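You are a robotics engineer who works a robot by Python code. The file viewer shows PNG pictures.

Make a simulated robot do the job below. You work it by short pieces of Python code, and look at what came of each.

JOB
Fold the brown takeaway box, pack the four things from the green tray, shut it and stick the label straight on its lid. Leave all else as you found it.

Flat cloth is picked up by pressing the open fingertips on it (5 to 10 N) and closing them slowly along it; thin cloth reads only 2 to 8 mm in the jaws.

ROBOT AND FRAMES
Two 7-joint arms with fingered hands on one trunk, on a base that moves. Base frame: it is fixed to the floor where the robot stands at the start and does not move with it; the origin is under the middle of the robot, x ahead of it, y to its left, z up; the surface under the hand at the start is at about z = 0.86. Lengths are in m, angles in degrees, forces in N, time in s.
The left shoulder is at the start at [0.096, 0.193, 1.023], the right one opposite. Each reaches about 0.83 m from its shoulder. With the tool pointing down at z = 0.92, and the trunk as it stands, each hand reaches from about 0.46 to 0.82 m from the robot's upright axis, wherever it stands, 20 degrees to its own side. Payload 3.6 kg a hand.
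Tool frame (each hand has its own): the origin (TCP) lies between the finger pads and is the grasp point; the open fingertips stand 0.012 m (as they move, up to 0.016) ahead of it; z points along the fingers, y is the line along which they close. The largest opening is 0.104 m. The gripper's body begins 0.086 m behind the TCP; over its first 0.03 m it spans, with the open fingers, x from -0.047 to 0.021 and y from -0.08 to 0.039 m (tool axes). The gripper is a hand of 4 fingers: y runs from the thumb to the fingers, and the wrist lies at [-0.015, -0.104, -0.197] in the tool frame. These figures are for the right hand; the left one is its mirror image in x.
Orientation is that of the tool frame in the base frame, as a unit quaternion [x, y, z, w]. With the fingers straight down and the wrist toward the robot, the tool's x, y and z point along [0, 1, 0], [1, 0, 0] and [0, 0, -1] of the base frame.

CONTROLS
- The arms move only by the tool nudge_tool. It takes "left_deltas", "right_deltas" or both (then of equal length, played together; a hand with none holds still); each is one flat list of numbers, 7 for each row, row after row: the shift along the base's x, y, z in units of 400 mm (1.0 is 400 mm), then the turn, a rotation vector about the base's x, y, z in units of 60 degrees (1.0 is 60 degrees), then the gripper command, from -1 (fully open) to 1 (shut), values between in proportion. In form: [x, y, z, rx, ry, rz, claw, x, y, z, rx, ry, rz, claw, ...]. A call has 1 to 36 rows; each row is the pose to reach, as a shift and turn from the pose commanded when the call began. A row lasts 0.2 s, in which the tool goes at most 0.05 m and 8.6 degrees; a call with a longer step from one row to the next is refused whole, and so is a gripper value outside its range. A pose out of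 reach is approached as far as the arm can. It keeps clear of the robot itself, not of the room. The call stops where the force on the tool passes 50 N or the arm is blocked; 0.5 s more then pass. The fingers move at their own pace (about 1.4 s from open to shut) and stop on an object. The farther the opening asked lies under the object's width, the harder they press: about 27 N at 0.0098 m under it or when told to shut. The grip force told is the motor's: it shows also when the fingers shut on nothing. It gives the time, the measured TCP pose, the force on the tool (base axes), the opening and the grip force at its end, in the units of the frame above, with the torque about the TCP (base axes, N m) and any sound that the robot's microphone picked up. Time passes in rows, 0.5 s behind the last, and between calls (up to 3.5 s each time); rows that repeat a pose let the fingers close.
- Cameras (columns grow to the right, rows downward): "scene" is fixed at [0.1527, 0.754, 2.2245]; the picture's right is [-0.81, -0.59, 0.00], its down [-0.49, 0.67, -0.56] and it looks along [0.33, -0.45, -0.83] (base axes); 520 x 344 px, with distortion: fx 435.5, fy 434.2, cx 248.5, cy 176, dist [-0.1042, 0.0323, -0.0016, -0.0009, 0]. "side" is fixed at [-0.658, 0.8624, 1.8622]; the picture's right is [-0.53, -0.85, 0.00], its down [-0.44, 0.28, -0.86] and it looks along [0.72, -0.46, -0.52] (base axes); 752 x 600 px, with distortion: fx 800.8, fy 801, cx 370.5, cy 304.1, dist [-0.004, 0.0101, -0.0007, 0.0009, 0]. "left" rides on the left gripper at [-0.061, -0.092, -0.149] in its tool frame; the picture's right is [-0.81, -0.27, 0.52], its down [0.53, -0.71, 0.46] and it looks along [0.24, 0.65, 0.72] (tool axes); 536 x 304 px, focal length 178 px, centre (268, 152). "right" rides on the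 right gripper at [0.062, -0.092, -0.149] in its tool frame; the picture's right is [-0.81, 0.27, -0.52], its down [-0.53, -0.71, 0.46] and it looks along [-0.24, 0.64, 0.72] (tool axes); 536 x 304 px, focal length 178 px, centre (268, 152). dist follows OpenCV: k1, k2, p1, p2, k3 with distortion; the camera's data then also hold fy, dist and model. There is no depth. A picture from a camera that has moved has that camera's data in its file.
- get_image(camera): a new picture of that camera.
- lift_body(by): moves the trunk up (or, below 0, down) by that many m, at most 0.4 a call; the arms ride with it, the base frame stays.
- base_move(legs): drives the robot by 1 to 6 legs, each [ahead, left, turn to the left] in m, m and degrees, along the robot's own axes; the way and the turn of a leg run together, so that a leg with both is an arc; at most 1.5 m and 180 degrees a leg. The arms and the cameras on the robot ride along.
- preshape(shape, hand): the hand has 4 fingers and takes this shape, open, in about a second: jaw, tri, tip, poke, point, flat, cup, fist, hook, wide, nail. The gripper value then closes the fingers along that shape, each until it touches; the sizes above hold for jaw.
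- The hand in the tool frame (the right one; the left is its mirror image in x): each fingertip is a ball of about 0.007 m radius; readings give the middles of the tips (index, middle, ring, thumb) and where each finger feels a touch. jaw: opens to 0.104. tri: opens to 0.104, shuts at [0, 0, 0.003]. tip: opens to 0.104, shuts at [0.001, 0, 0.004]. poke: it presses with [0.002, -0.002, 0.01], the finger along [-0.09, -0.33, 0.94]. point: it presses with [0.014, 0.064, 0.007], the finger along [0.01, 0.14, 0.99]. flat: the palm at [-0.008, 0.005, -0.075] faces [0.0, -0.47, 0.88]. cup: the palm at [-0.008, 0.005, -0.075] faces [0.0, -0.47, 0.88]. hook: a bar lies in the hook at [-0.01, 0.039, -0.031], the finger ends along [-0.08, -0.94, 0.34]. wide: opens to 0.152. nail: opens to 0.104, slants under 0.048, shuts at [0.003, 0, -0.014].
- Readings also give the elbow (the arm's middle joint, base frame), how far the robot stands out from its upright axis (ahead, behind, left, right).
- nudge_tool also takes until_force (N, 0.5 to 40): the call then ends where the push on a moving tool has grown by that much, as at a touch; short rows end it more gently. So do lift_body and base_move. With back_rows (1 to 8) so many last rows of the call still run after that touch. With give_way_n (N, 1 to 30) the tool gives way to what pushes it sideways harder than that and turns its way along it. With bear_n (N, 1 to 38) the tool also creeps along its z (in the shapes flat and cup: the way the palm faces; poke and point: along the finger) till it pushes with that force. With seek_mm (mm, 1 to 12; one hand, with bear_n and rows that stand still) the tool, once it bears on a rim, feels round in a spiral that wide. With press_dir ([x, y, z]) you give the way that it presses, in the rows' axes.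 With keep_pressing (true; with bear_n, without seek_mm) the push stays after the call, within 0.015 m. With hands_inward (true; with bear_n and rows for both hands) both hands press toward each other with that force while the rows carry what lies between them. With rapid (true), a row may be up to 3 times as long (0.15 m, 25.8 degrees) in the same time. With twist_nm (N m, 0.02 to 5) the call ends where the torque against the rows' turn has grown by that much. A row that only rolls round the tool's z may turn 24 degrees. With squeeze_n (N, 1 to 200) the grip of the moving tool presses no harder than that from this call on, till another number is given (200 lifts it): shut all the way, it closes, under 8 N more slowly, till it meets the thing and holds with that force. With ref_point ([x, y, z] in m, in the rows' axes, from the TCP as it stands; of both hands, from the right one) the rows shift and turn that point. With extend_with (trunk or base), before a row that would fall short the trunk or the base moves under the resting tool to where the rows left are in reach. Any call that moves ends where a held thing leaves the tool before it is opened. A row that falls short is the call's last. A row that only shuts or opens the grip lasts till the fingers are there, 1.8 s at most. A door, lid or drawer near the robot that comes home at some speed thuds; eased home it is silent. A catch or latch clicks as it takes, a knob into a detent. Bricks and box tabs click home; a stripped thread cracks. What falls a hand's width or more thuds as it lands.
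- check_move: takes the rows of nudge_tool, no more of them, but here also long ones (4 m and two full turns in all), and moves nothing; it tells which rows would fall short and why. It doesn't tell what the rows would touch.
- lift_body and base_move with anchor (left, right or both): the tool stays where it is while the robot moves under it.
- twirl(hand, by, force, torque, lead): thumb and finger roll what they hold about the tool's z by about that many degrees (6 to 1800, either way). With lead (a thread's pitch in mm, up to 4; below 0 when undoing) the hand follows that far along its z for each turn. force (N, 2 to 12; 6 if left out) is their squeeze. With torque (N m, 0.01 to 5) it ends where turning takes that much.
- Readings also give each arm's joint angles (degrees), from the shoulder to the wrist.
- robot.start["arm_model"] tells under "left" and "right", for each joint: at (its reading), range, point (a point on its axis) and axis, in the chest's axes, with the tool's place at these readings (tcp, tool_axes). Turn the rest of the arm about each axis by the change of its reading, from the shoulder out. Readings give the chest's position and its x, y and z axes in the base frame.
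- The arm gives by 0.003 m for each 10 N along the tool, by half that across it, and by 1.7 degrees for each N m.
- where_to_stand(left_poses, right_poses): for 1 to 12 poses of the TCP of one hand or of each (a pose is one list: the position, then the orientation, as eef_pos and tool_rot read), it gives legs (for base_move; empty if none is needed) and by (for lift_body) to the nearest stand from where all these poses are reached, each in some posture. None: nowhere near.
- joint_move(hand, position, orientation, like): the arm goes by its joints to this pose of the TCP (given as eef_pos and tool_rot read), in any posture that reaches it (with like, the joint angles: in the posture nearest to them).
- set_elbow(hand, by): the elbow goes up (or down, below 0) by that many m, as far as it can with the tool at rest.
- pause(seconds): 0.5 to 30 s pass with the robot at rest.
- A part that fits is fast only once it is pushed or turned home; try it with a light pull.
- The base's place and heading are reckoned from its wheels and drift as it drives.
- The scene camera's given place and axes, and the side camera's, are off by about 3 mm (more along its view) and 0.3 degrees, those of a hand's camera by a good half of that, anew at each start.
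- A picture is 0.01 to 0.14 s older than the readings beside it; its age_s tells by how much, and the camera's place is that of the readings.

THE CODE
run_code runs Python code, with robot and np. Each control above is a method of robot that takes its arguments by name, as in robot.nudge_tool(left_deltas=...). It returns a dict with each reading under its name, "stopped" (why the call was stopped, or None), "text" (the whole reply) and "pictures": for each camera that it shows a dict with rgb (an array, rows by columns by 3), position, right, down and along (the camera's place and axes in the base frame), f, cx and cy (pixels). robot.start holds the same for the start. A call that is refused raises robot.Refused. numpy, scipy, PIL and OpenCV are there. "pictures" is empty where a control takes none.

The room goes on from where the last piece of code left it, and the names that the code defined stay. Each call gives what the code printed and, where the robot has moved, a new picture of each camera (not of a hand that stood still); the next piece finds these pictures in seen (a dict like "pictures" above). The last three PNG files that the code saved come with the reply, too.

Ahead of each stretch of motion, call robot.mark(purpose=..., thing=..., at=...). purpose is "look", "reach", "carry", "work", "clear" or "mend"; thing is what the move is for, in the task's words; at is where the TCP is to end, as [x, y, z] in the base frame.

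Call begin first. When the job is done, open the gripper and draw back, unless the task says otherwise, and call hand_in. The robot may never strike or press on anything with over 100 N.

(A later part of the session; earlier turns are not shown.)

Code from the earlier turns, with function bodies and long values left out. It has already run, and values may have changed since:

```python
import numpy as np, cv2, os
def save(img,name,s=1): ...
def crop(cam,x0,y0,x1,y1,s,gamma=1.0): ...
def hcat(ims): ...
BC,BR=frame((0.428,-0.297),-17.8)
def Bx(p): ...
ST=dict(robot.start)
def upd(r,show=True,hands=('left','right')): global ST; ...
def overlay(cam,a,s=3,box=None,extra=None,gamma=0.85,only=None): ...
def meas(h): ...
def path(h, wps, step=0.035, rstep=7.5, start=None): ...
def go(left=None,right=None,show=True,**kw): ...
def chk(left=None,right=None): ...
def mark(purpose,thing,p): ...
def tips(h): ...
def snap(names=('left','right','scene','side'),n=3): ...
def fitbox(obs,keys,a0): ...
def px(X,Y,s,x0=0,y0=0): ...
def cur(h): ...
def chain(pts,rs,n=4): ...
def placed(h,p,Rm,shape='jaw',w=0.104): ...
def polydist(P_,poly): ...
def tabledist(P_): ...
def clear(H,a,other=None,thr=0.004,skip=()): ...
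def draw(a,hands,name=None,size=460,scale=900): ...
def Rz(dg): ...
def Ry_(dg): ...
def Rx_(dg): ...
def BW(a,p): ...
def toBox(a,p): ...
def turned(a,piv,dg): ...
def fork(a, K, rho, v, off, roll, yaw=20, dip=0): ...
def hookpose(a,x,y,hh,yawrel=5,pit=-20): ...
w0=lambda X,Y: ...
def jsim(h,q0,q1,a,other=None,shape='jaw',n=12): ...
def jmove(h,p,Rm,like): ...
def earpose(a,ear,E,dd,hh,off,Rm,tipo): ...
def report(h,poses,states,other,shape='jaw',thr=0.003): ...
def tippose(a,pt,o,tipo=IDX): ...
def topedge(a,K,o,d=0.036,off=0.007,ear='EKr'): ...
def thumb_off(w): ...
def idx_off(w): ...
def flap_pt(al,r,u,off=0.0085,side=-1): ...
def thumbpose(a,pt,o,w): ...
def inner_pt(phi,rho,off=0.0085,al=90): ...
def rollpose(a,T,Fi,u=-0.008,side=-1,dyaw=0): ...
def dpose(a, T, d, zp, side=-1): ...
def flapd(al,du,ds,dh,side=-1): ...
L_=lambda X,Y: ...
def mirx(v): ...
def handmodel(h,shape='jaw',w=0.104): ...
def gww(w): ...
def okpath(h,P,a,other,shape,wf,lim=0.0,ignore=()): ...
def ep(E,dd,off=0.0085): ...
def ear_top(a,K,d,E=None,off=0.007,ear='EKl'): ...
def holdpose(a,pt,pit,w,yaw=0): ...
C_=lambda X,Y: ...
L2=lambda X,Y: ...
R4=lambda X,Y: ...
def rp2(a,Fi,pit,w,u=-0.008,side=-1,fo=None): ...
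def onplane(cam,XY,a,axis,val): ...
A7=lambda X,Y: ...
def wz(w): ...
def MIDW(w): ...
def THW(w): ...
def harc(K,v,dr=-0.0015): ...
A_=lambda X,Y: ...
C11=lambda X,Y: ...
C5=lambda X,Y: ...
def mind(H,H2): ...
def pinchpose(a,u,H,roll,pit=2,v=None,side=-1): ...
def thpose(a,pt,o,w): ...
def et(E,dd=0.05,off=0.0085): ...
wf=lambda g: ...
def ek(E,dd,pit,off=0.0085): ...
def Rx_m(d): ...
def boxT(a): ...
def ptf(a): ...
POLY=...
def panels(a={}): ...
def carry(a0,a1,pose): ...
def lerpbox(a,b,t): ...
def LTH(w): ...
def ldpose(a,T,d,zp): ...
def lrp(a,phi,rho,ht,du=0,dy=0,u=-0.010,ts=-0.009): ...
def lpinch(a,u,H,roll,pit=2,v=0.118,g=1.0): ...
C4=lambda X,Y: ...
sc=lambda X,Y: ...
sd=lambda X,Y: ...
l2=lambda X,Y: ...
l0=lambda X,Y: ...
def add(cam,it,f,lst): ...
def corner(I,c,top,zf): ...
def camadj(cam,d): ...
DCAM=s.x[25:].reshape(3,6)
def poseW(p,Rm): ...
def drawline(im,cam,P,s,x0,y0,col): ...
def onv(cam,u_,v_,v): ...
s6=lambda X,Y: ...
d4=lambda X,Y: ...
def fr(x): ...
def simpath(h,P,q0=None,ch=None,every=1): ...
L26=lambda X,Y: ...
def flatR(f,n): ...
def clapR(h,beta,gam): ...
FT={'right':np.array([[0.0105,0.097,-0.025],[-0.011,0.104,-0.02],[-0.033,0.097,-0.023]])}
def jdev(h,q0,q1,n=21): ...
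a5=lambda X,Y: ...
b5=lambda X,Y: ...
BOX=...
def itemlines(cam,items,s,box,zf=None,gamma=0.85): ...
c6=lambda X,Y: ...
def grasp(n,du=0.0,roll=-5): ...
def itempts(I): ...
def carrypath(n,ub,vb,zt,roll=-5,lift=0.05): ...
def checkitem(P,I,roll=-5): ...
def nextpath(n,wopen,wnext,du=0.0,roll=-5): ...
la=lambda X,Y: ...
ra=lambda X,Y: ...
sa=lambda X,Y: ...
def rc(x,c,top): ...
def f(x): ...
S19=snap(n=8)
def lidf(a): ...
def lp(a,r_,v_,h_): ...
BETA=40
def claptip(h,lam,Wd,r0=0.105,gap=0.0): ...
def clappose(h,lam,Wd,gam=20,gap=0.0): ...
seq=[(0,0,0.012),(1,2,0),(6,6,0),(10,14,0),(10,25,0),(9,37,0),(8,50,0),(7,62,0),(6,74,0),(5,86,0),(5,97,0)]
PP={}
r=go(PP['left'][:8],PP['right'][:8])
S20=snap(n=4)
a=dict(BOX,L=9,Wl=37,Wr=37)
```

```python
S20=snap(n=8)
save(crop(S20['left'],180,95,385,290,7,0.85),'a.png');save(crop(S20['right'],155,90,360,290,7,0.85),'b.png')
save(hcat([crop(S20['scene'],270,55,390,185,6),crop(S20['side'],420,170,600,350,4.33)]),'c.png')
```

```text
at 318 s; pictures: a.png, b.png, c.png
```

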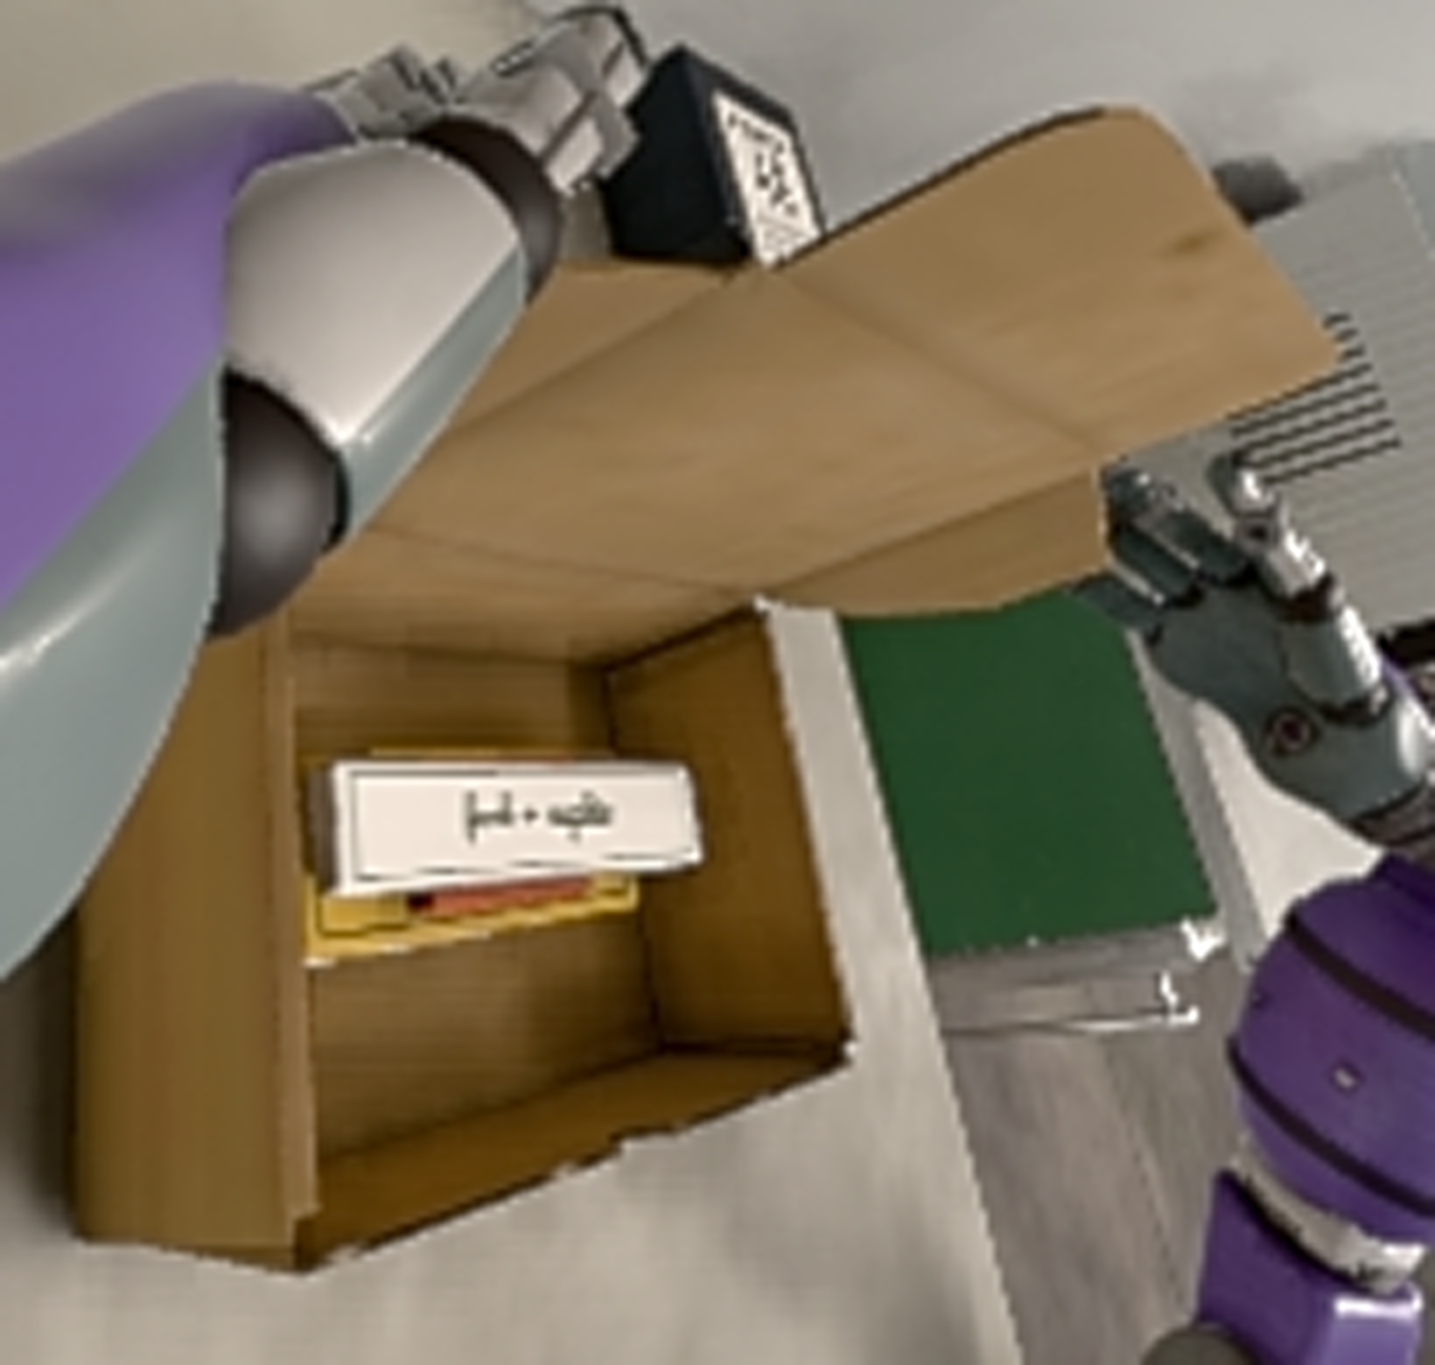

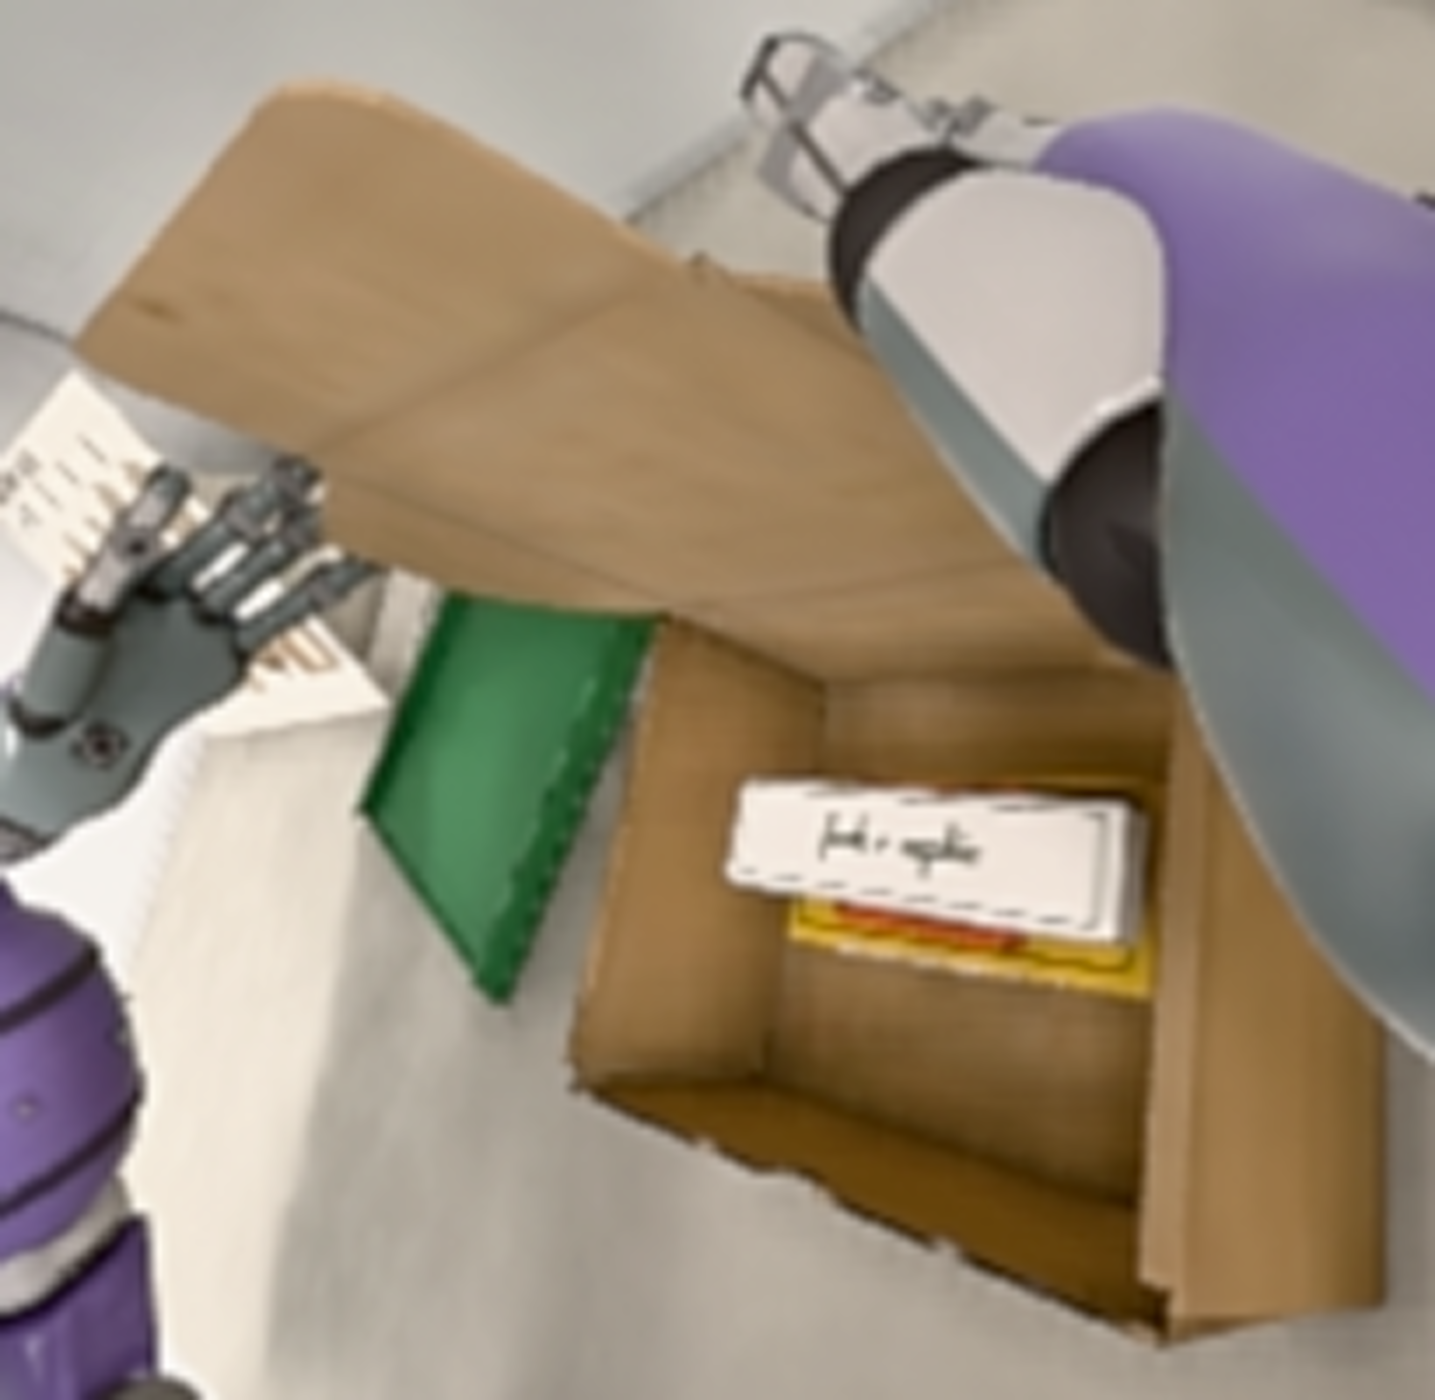

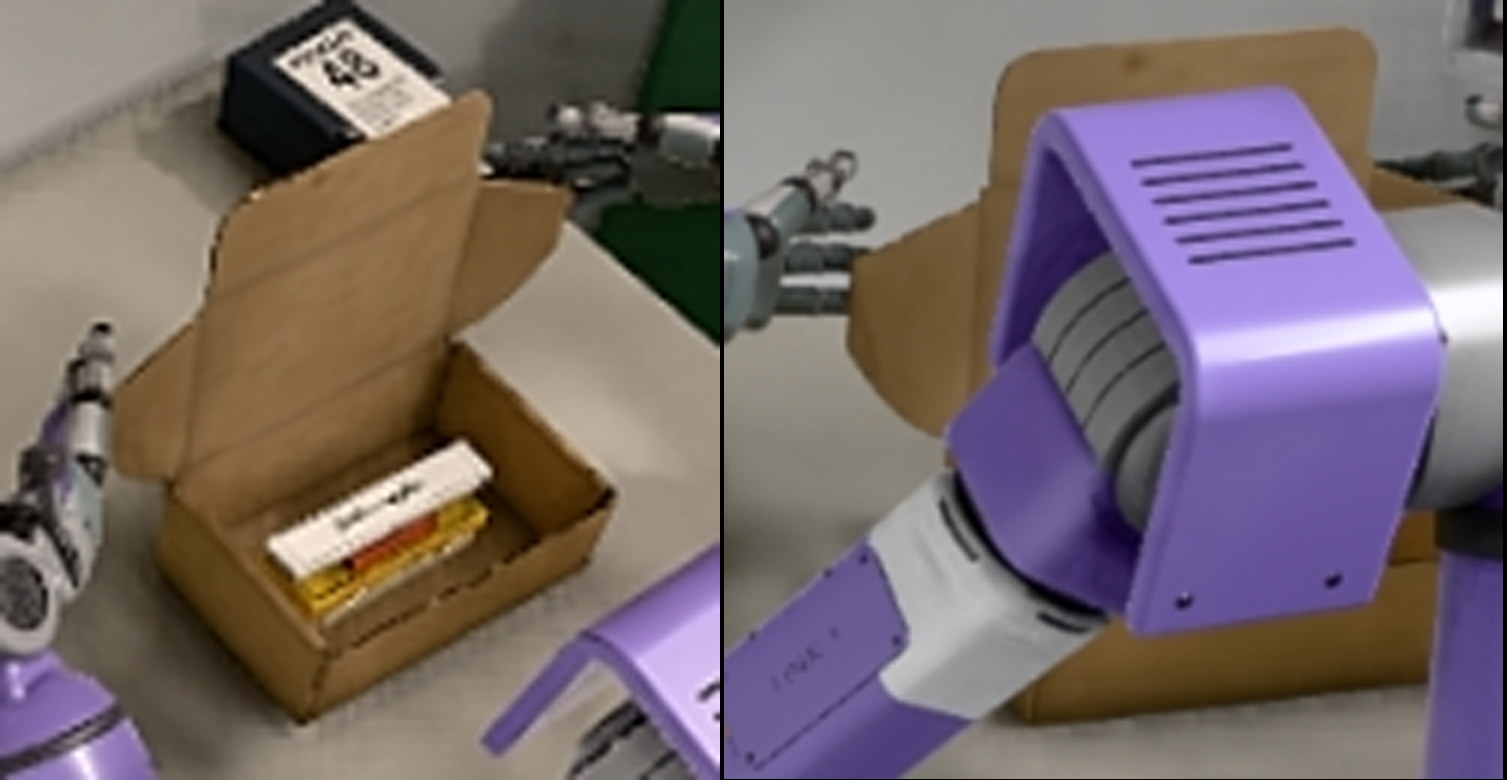

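```python
A=lambda X,Y:px(X,Y,7,180,95);Bq=lambda X,Y:px(X,Y,7,155,90);l_,r_=S20['left'],S20['right']
POLY['T']=[(0.308,-0.105),(0.308,0.105),(0.365,0.105),(0.377,0.1),(0.382,0.088),(0.382,-0.088),(0.377,-0.1),(0.365,-0.105)]
obs=[(l_,'floor',(-0.078,0.1225),A(78,1238)),(l_,'F',(-0.158,0.118),A(300,1272)),(l_,'F',(-0.158,-0.118),A(850,1062)),(l_,'K',(0.158,-0.118),A(755,600)),(l_,'L',(0.308,0.11),A(755,262)),(l_,'L',(0.308,-0.11),A(1102,455)),(l_,'Wr',(0.277,-0.181),A(1107,572)),
(r_,'floor',(-0.078,-0.1225),Bq(1387,1303)),(r_,'F',(-0.158,-0.118),Bq(1165,1345)),(r_,'F',(-0.158,0.118),Bq(575,1088)),(r_,'K',(0.158,0.118),Bq(672,613)),(r_,'L',(0.308,-0.11),Bq(702,260)),(r_,'L',(0.308,0.11),Bq(315,460)),(r_,'Wl',(0.277,0.181),Bq(325,545))]
a1=fitbox(obs,['u','v','yaw','K','F','L','Wl','Wr'],dict(BOX,u=0.07))
for h in('left','right'):
    p,Rm=meas(h);print(h,toBox(a1,tips(h)).round(3),ST[h+'_fingertips'],[toBox(a1,p+Rm@np.array(t)).round(3) for t in ST[h+'_touch'] if t is not None and not isinstance(t,str)],clear(placed(h,p,Rm,'flat'),a1,thr=0.01))
save(overlay(l_,a1,6,(180,95,385,290)),'a.png');save(overlay(r_,a1,6,(155,90,360,290)),'b.png')
```

```text
{'u': 0.0755, 'v': 0.0128, 'yaw': -3.1088, 'K': 87.0571, 'F': 83.8933, 'L': 0.8916, 'Wl': 7.469, 'Wr': 16.4267} res [-1.8  1.  -0.7  1.5  0.8  0.6  0.9 -0.   0.3 -0.4  2.7  0.4  1.6 -0.4  1.3 -0.9  0.4 -1.3 -0.  -0.9  0.6 -0.4  1.3  0.1 -0.  -0.3 -0.4 -0.1]
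left [[0.107 0.166 0.21 ]
 [0.109 0.163 0.186]
 [0.094 0.173 0.168]
 [0.081 0.188 0.252]] [[-0.0115, 0.0962, -0.0251], [0.0105, 0.1064, -0.019], [0.0328, 0.0962, -0.0221], [-0.0393, 0.0559, -0.0472]] [array([0.081, 0.181, 0.174])] ['mid-Wl -0', 'ring-Wl 0']
right [[ 0.109 -0.145  0.21 ]
 [ 0.111 -0.143  0.185]
 [ 0.097 -0.154  0.167]
 [ 0.084 -0.168  0.252]] [[0.0117, 0.0973, -0.0248], [-0.0111, 0.1068, -0.0191], [-0.0334, 0.097, -0.0234], [0.0399, 0.0563, -0.0478]] [array([ 0.068, -0.181,  0.184])] ['mid-Wr -4', 'ring-Wr -3']
at 318 s; pictures: a.png, b.png
```

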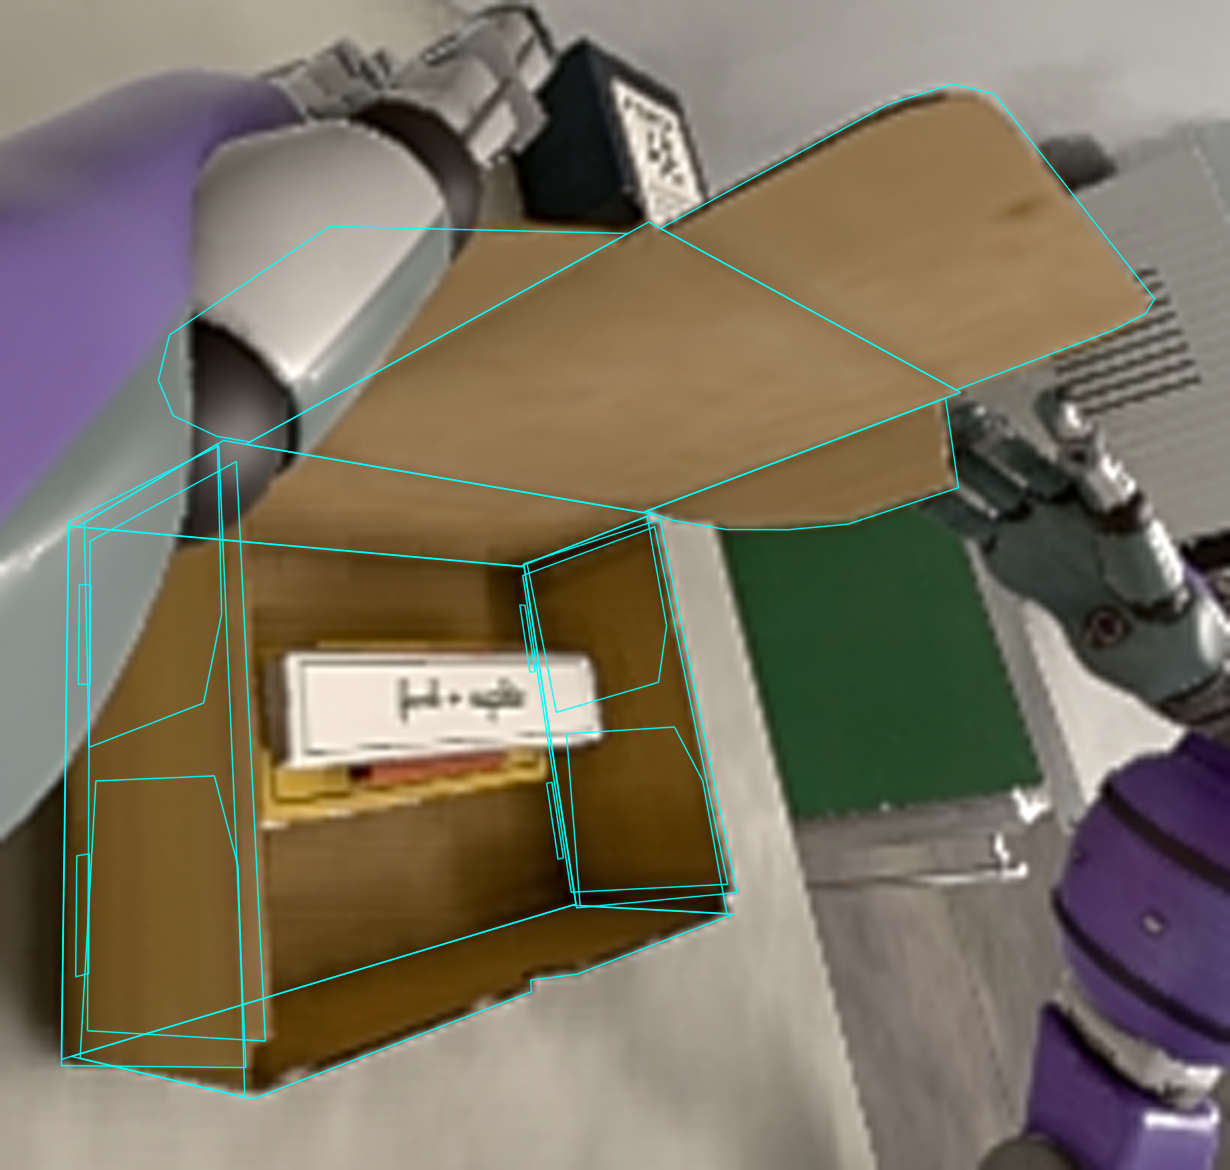

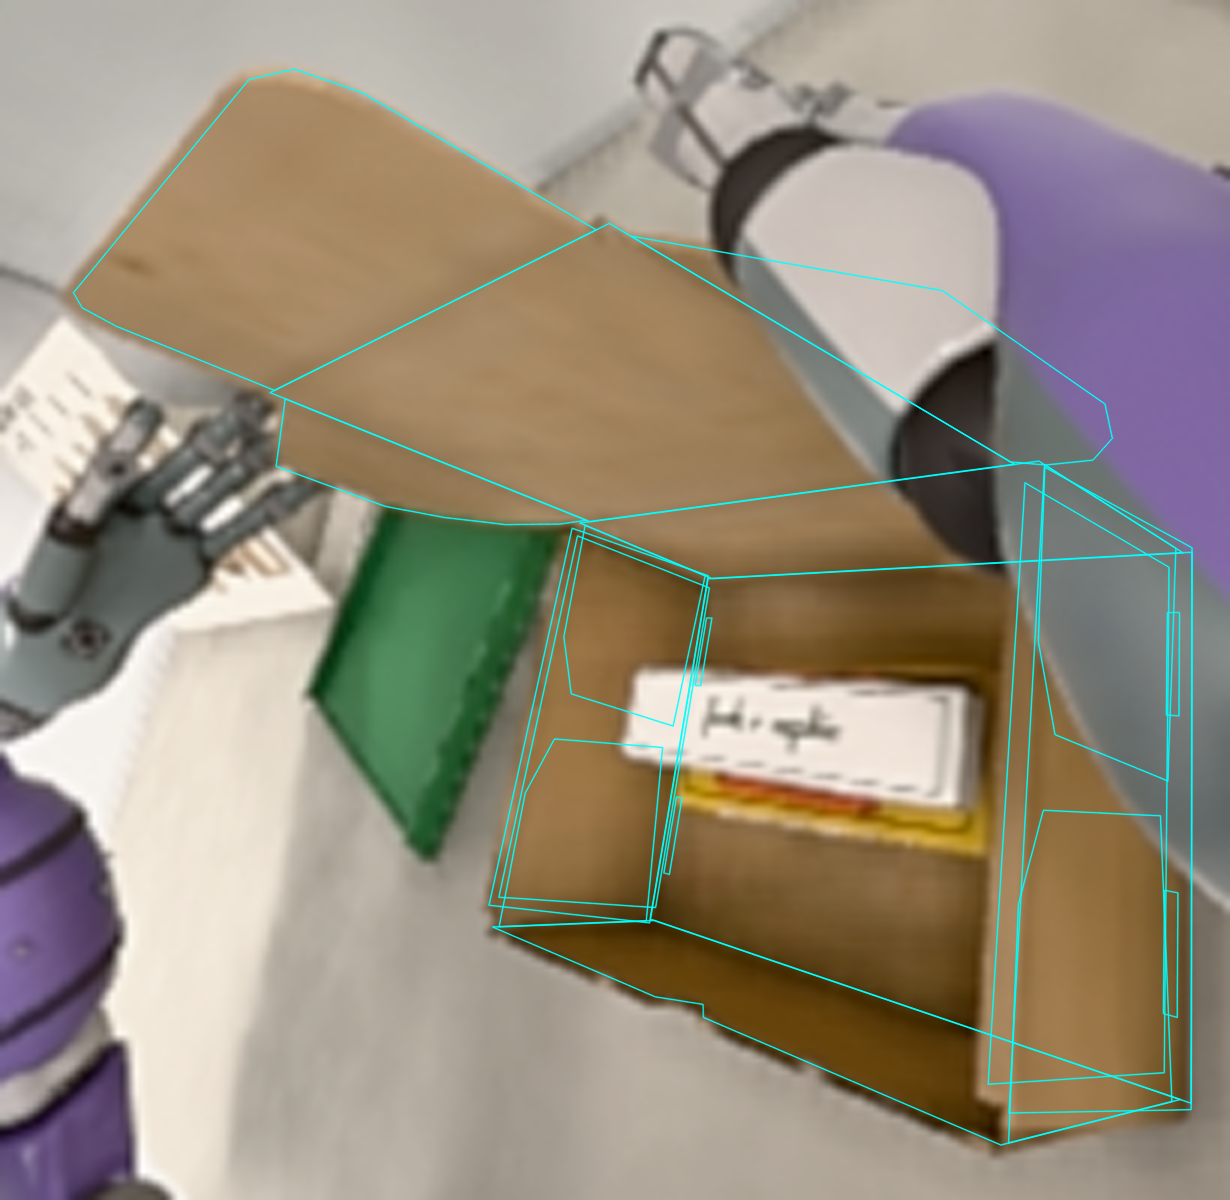

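```python
BOX=dict(a1)
r=robot.pause(seconds=1.0);upd(r)
for h in('left','right'): print(h,(np.array(r[h+'_wrist_force'])@BR).round(2),(np.array(r[h+'_ft_torque'])@BR).round(3))
print(r['text'])
```

```text
t 318.8 stopped: None
  left B [0.0916 0.1695 1.0844] y [ 0.93 -0.21 -0.3 ] z [-0.26 -0.95 -0.16] F_B [ 0.4  0.6 -0.8] w 0.0002 gf 0.0 q [36.5, 34.2, 8.3, 112.5, 97.1, -79.1, 53.0]
  right B [ 0.0765 -0.1298  1.0841] y [ 0.94  0.14 -0.3 ] z [-0.19  0.97 -0.16] F_B [-0.3 -0.1 -0.2] w 0.0003 gf 0.1 q [31.5, 30.6, 15.5, 118.2, 93.3, -81.3, 55.8]
  > left_mean force: [0.65, 0.74, -0.17]
  > right_mean force: [0.42, -0.96, -0.01]
left [ 0.45  0.56 -0.8 ] [ 0.028 -0.022 -0.04 ]
right [-0.29 -0.09 -0.2 ] [ 0.01   0.003 -0.01 ]
time_s: 318.8
left_eef_pos: [0.567, -0.1636, 1.0844]
left_tool_rot: [-0.605, -0.46, 0.612, -0.217]
left_wrist_force: [0.6, 0.4, -0.8]
left_mean force: [0.65, 0.74, -0.17]
left_ft_torque: [0.02, -0.03, -0.04]
left_grip_width: 0.0002
left_gripper_force: 0.0
left_shape: flat
left_fingertips: [[-0.0115, 0.0962, -0.0251], [0.0105, 0.1064, -0.019], [0.0315, 0.0994, -0.0254], [-0.0393, 0.0559, -0.0472]]
left_joint angles: [36.5, 34.2, 8.3, 112.5, 97.1, -79.1, 53.0]
left_elbow: [0.356, 0.1428, 0.9793]
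right_eef_pos: [0.4612, -0.444, 1.0841]
right_tool_rot: [0.639, 0.415, 0.412, -0.5]
right_wrist_force: [-0.3, 0.0, -0.2]
right_mean force: [0.42, -0.96, -0.01]
right_ft_torque: [0.01, 0.0, -0.01]
right_grip_width: 0.0003
right_gripper_force: 0.1
right_shape: flat
right_fingertips: [[0.0117, 0.0973, -0.0248], [-0.0111, 0.1068, -0.0191], [-0.032, 0.0982, -0.025], [0.0399, 0.0563, -0.0478]]
right_joint angles: [31.5, 30.6, 15.5, 118.2, 93.3, -81.3, 55.8]
right_elbow: [0.1114, -0.5467, 0.9629]
trunk travel left (down, up): [-0.451, 0.085]
robot x, y, heading: [0.1055, -0.163, -17.8]
stands out: [0.55, 0.26, 0.455, 0.45]
chest position: [0.1411, -0.1789, 1.2304]
chest axes: [[0.8765, -0.2813, -0.3907], [0.3056, 0.9522, 0.0], [0.3721, -0.1194, 0.9205]]
at 319 s; pictures: scene, side
```

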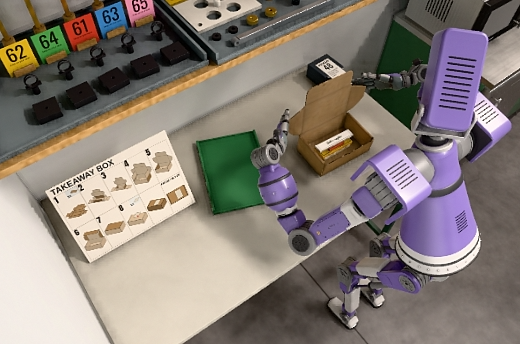

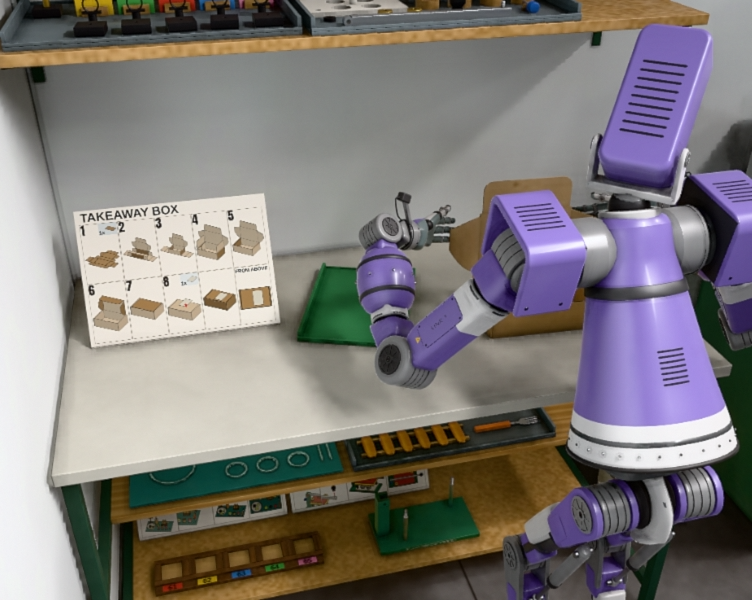

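```python
S21=snap(n=8)
save(overlay(S21['left'],BOX,6,(180,95,385,290)),'a.png');save(overlay(S21['right'],BOX,6,(155,90,360,290)),'b.png')
d=np.abs(S21['scene']['rgb'].astype(float)-S20['scene']['rgb']).mean(2)[55:185,270:390]
save(hcat([overlay(camadj(S21['scene'],DCAM[0]),BOX,6,(270,55,390,185)),cv2.resize(np.repeat((d*6).clip(0,255)[...,None],3,2).astype(np.uint8),None,fx=6,fy=6)]),'c.png')
```

```text
at 319 s; pictures: a.png, b.png, c.png
```

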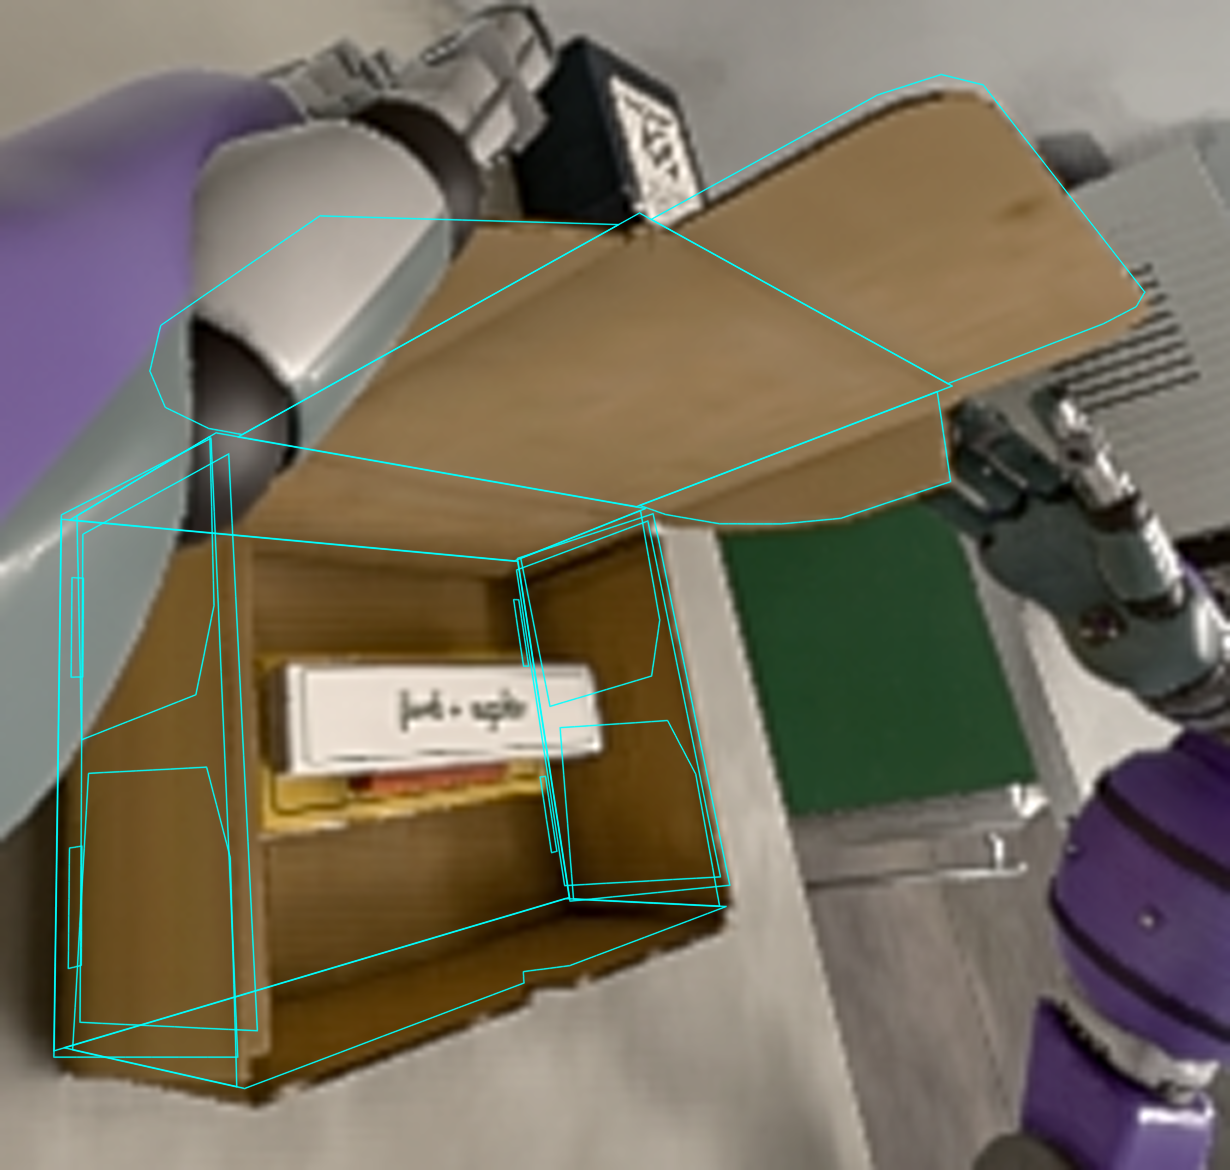

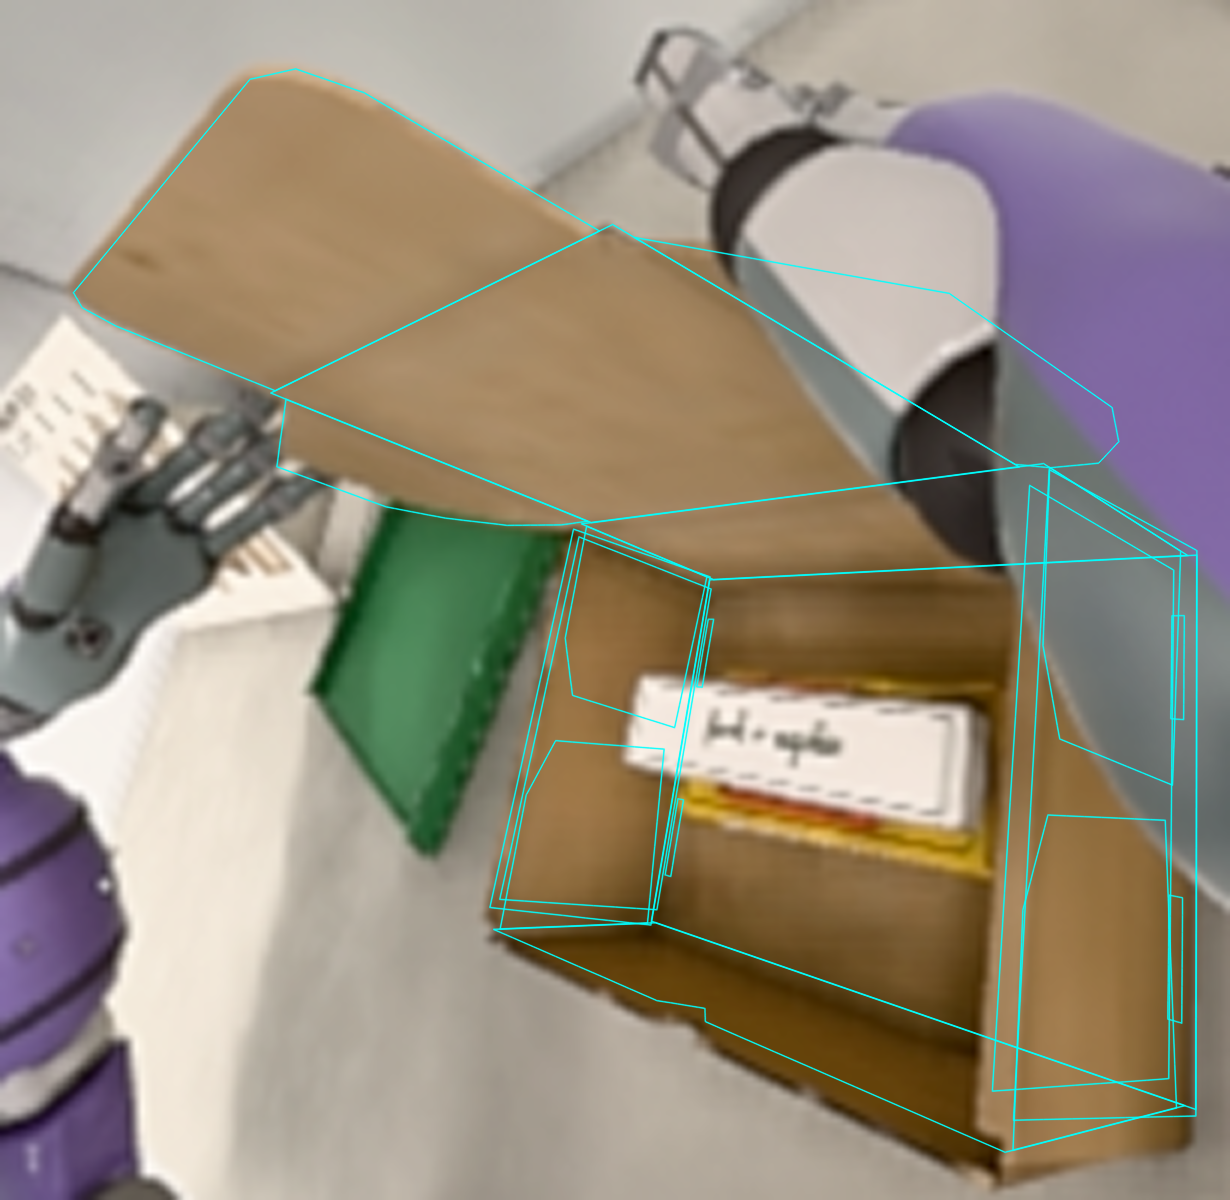

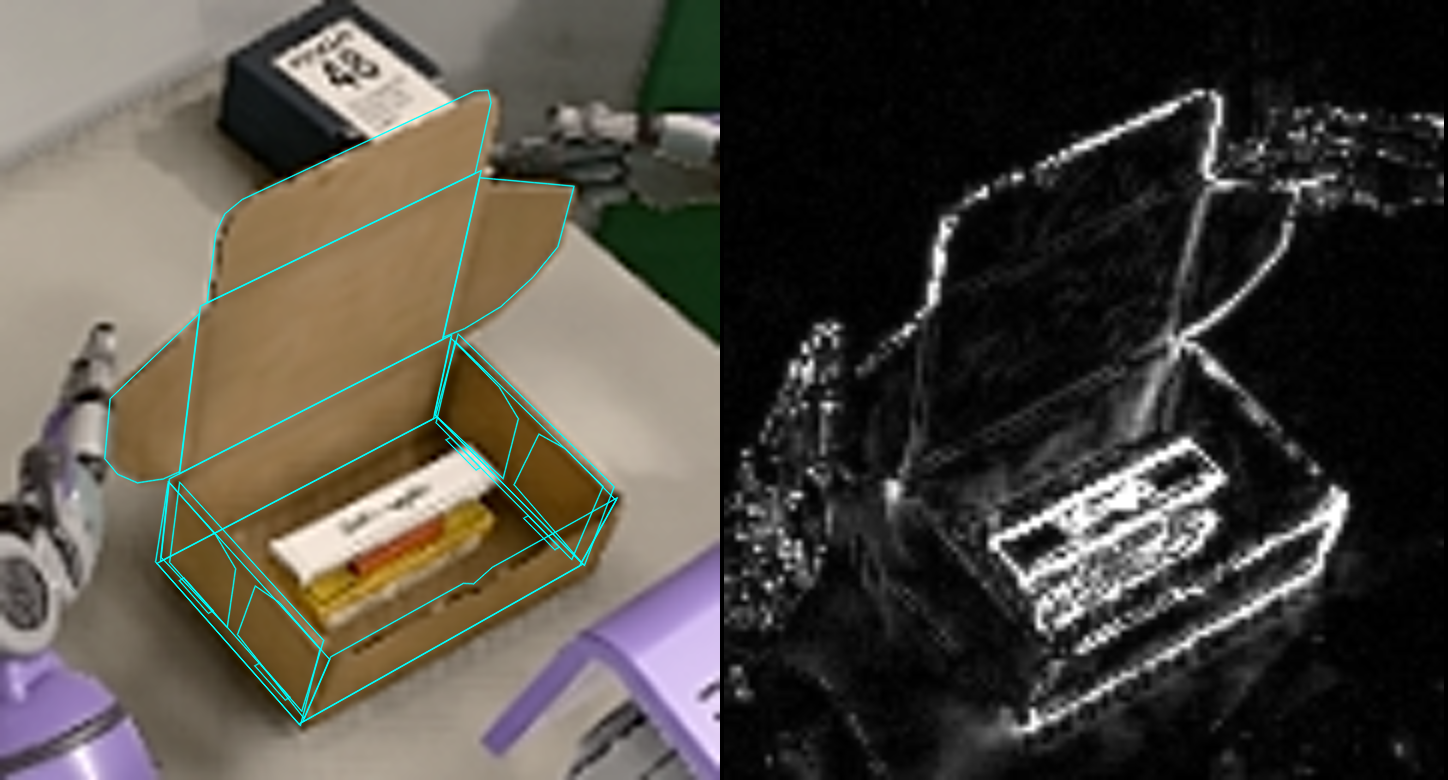

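```python
A=lambda X,Y:px(X,Y,6,180,95);Bq=lambda X,Y:px(X,Y,6,155,90);l_,r_=S21['left'],S21['right']
obs=[(l_,'floor',(-0.078,0.1225),A(62,1072)),(l_,'F',(-0.158,0.118),A(255,1102)),(l_,'F',(-0.158,-0.118),A(727,922)),(l_,'K',(0.158,-0.118),A(648,522)),(l_,'L',(0.308,0.11),A(645,228)),(l_,'L',(0.308,-0.11),A(945,402)),(l_,'Wr',(0.277,-0.181),A(948,490)),
(r_,'floor',(-0.078,-0.1225),Bq(1193,1145)),(r_,'F',(-0.158,-0.118),Bq(1000,1183)),(r_,'F',(-0.158,0.118),Bq(492,937)),(r_,'K',(0.158,0.118),Bq(578,527)),(r_,'L',(0.308,-0.11),Bq(600,232)),(r_,'L',(0.308,0.11),Bq(270,395)),(r_,'Wl',(0.277,0.181),Bq(278,467))]
BOX=fitbox(obs,['u','v','yaw','K','F','L','Wl','Wr'],BOX)
import math
def sim2d(traj,st0,mu=0.5,ty=0.075,kw=0.0011,Fb=1.1,fl=1.5,nsub=400):
    # traj: list of ((tipu,tipv,ang)_left,(..)_right) ; state u,v,yaw,lid offset,Wl,Wr (rad)
    u,v,ya,lo,Wl,Wr=st0;Wd=[Wl,Wr];kc=3000.;out=[]
    cs=[(a_,b_) for a_ in(-.0765,.0765) for b_ in(-.118,.118)];anc=[[0.,0.] for _ in cs];ft={};hf=[0.03,0.03];lf=0.
    du=dv=dya=dlo=0;dW=[0,0]
    for k in range(1,len(traj)):
        for j in range(nsub):
            t=(j+1)/nsub;c,s_=math.cos(ya),math.sin(ya);Fu=Fv=M=Fl=0;tq=[0,0];fs=[]
            for i,sg in enumerate((1,-1)):
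                a0,a1=traj[k-1][i],traj[k][i];tu,tv,an=[a0[m]+(a1[m]-a0[m])*t for m in range(3)];dt=[(a1[m]-a0[m])/nsub for m in range(3)]
                fu,fv=math.cos(an),math.sin(an)
                hb=(0.081-lo,sg*0.11);Hu,Hv=u+c*hb[0]-s_*hb[1],v+s_*hb[0]+c*hb[1]
                wb=(-math.sin(Wd[i]),sg*math.cos(Wd[i]));wu,wv=c*wb[0]-s_*wb[1],s_*wb[0]+c*wb[1]
                tot=[0,0]
                for typ in range(3):
                    if typ<2:
                        Pu,Pv=(Hu+0.071*wu,Hv+0.071*wv) if typ==0 else (Hu,Hv)
                        q=min(0,max(-0.13,(Pu-tu)*fu+(Pv-tv)*fv));Qu,Qv=tu+q*fu,tv+q*fv;dd=0.071 if typ==0 else 0
                    else:
                        dd=min(0.071,max(0,(tu-Hu)*wu+(tv-Hv)*wv));Pu,Pv=Hu+dd*wu,Hv+dd*wv;Qu,Qv=tu,tv
                    nu,nv=Pu-Qu,Pv-Qv;di=math.hypot(nu,nv)
                    if di<0.0095 and di>1e-6:
                        nu/=di;nv/=di;N=kc*(0.0095-di)
                        vu=du-dya*(Pv-v)-dlo*c+dW[i]*sg*(-(Pv-Hv))-(dt[0]-dt[2]*(Pv-tv));vv=dv+dya*(Pu-u)-dlo*s_+dW[i]*sg*(Pu-Hu)-(dt[1]+dt[2]*(Pu-tu))
                        T=ft.get((i,typ),0)-kc*(vu*-nv+vv*nu);m_=mu*(1.5 if typ==2 else 1)*N;T=max(-m_,min(m_,T));ft[(i,typ)]=T
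                        gu,gv=N*nu-T*nv,N*nv+T*nu;Fu+=gu;Fv+=gv;M+=(Pu-u)*gv-(Pv-v)*gu;Fl+=-(gu*c+gv*s_);tq[i]+=sg*((Pu-Hu)*gv-(Pv-Hv)*gu);tot[0]+=gu;tot[1]+=gv
                    else: ft[(i,typ)]=0
                fs.append(tot)
            for (a_,b_),an_ in zip(cs,anc):
                ru,rv=c*a_-s_*b_,s_*a_+c*b_;an_[0]-=1500*(du-dya*rv);an_[1]-=1500*(dv+dya*ru);m_=math.hypot(*an_)
                if m_>Fb/4: an_[0]*=Fb/4/m_;an_[1]*=Fb/4/m_
                Fu+=an_[0];Fv+=an_[1];M+=ru*an_[1]-rv*an_[0]
            lf=max(-fl,min(fl,lf+2000*dlo));Fl-=lf+12*lo
            for i in(0,1):
                hf[i]=max(-ty*0.3,min(ty,hf[i]+0.4*dW[i]));tq[i]-=hf[i]+kw*math.degrees(Wd[i])
            g=1/40000.;du,dv,dya,dlo=Fu*g,Fv*g,M*g/0.03,Fl*g;dW=[tq[0]*g/0.005,tq[1]*g/0.005]
            u+=du;v+=dv;ya+=dya;lo+=dlo;Wd[0]+=dW[0];Wd[1]+=dW[1]
        out.append((u,v,math.degrees(ya),lo,math.degrees(Wd[0]),math.degrees(Wd[1]),*fs[0],*fs[1]))
    return np.array(out)
for h in('left','right'): print(h,toBox(BOX,tips(h)).round(4)[:3].tolist())
```

```text
{'u': 0.0707, 'v': 0.0122, 'yaw': -3.5553, 'K': 86.4564, 'F': 84.2116, 'L': 1.2182, 'Wl': 6.1217, 'Wr': 14.8938} res [-2.1  0.4 -1.5  0.5  0.4 -0.2  0.2 -0.5 -0.  -0.7  1.9 -0.9  1.  -0.3  1.5 -0.3  0.7 -0.6 -0.1  0.3  0.6  0.5  2.2  1.1  0.1  0.5 -0.  -0. ]
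left [[0.1098, 0.1658, 0.2097], [0.1123, 0.1629, 0.185], [0.1014, 0.1745, 0.1683]]
right [[0.1147, -0.1431, 0.2097], [0.1164, -0.141, 0.1845], [0.1046, -0.153, 0.1683]]
at 319 s; pictures: none, as the robot has not moved
```

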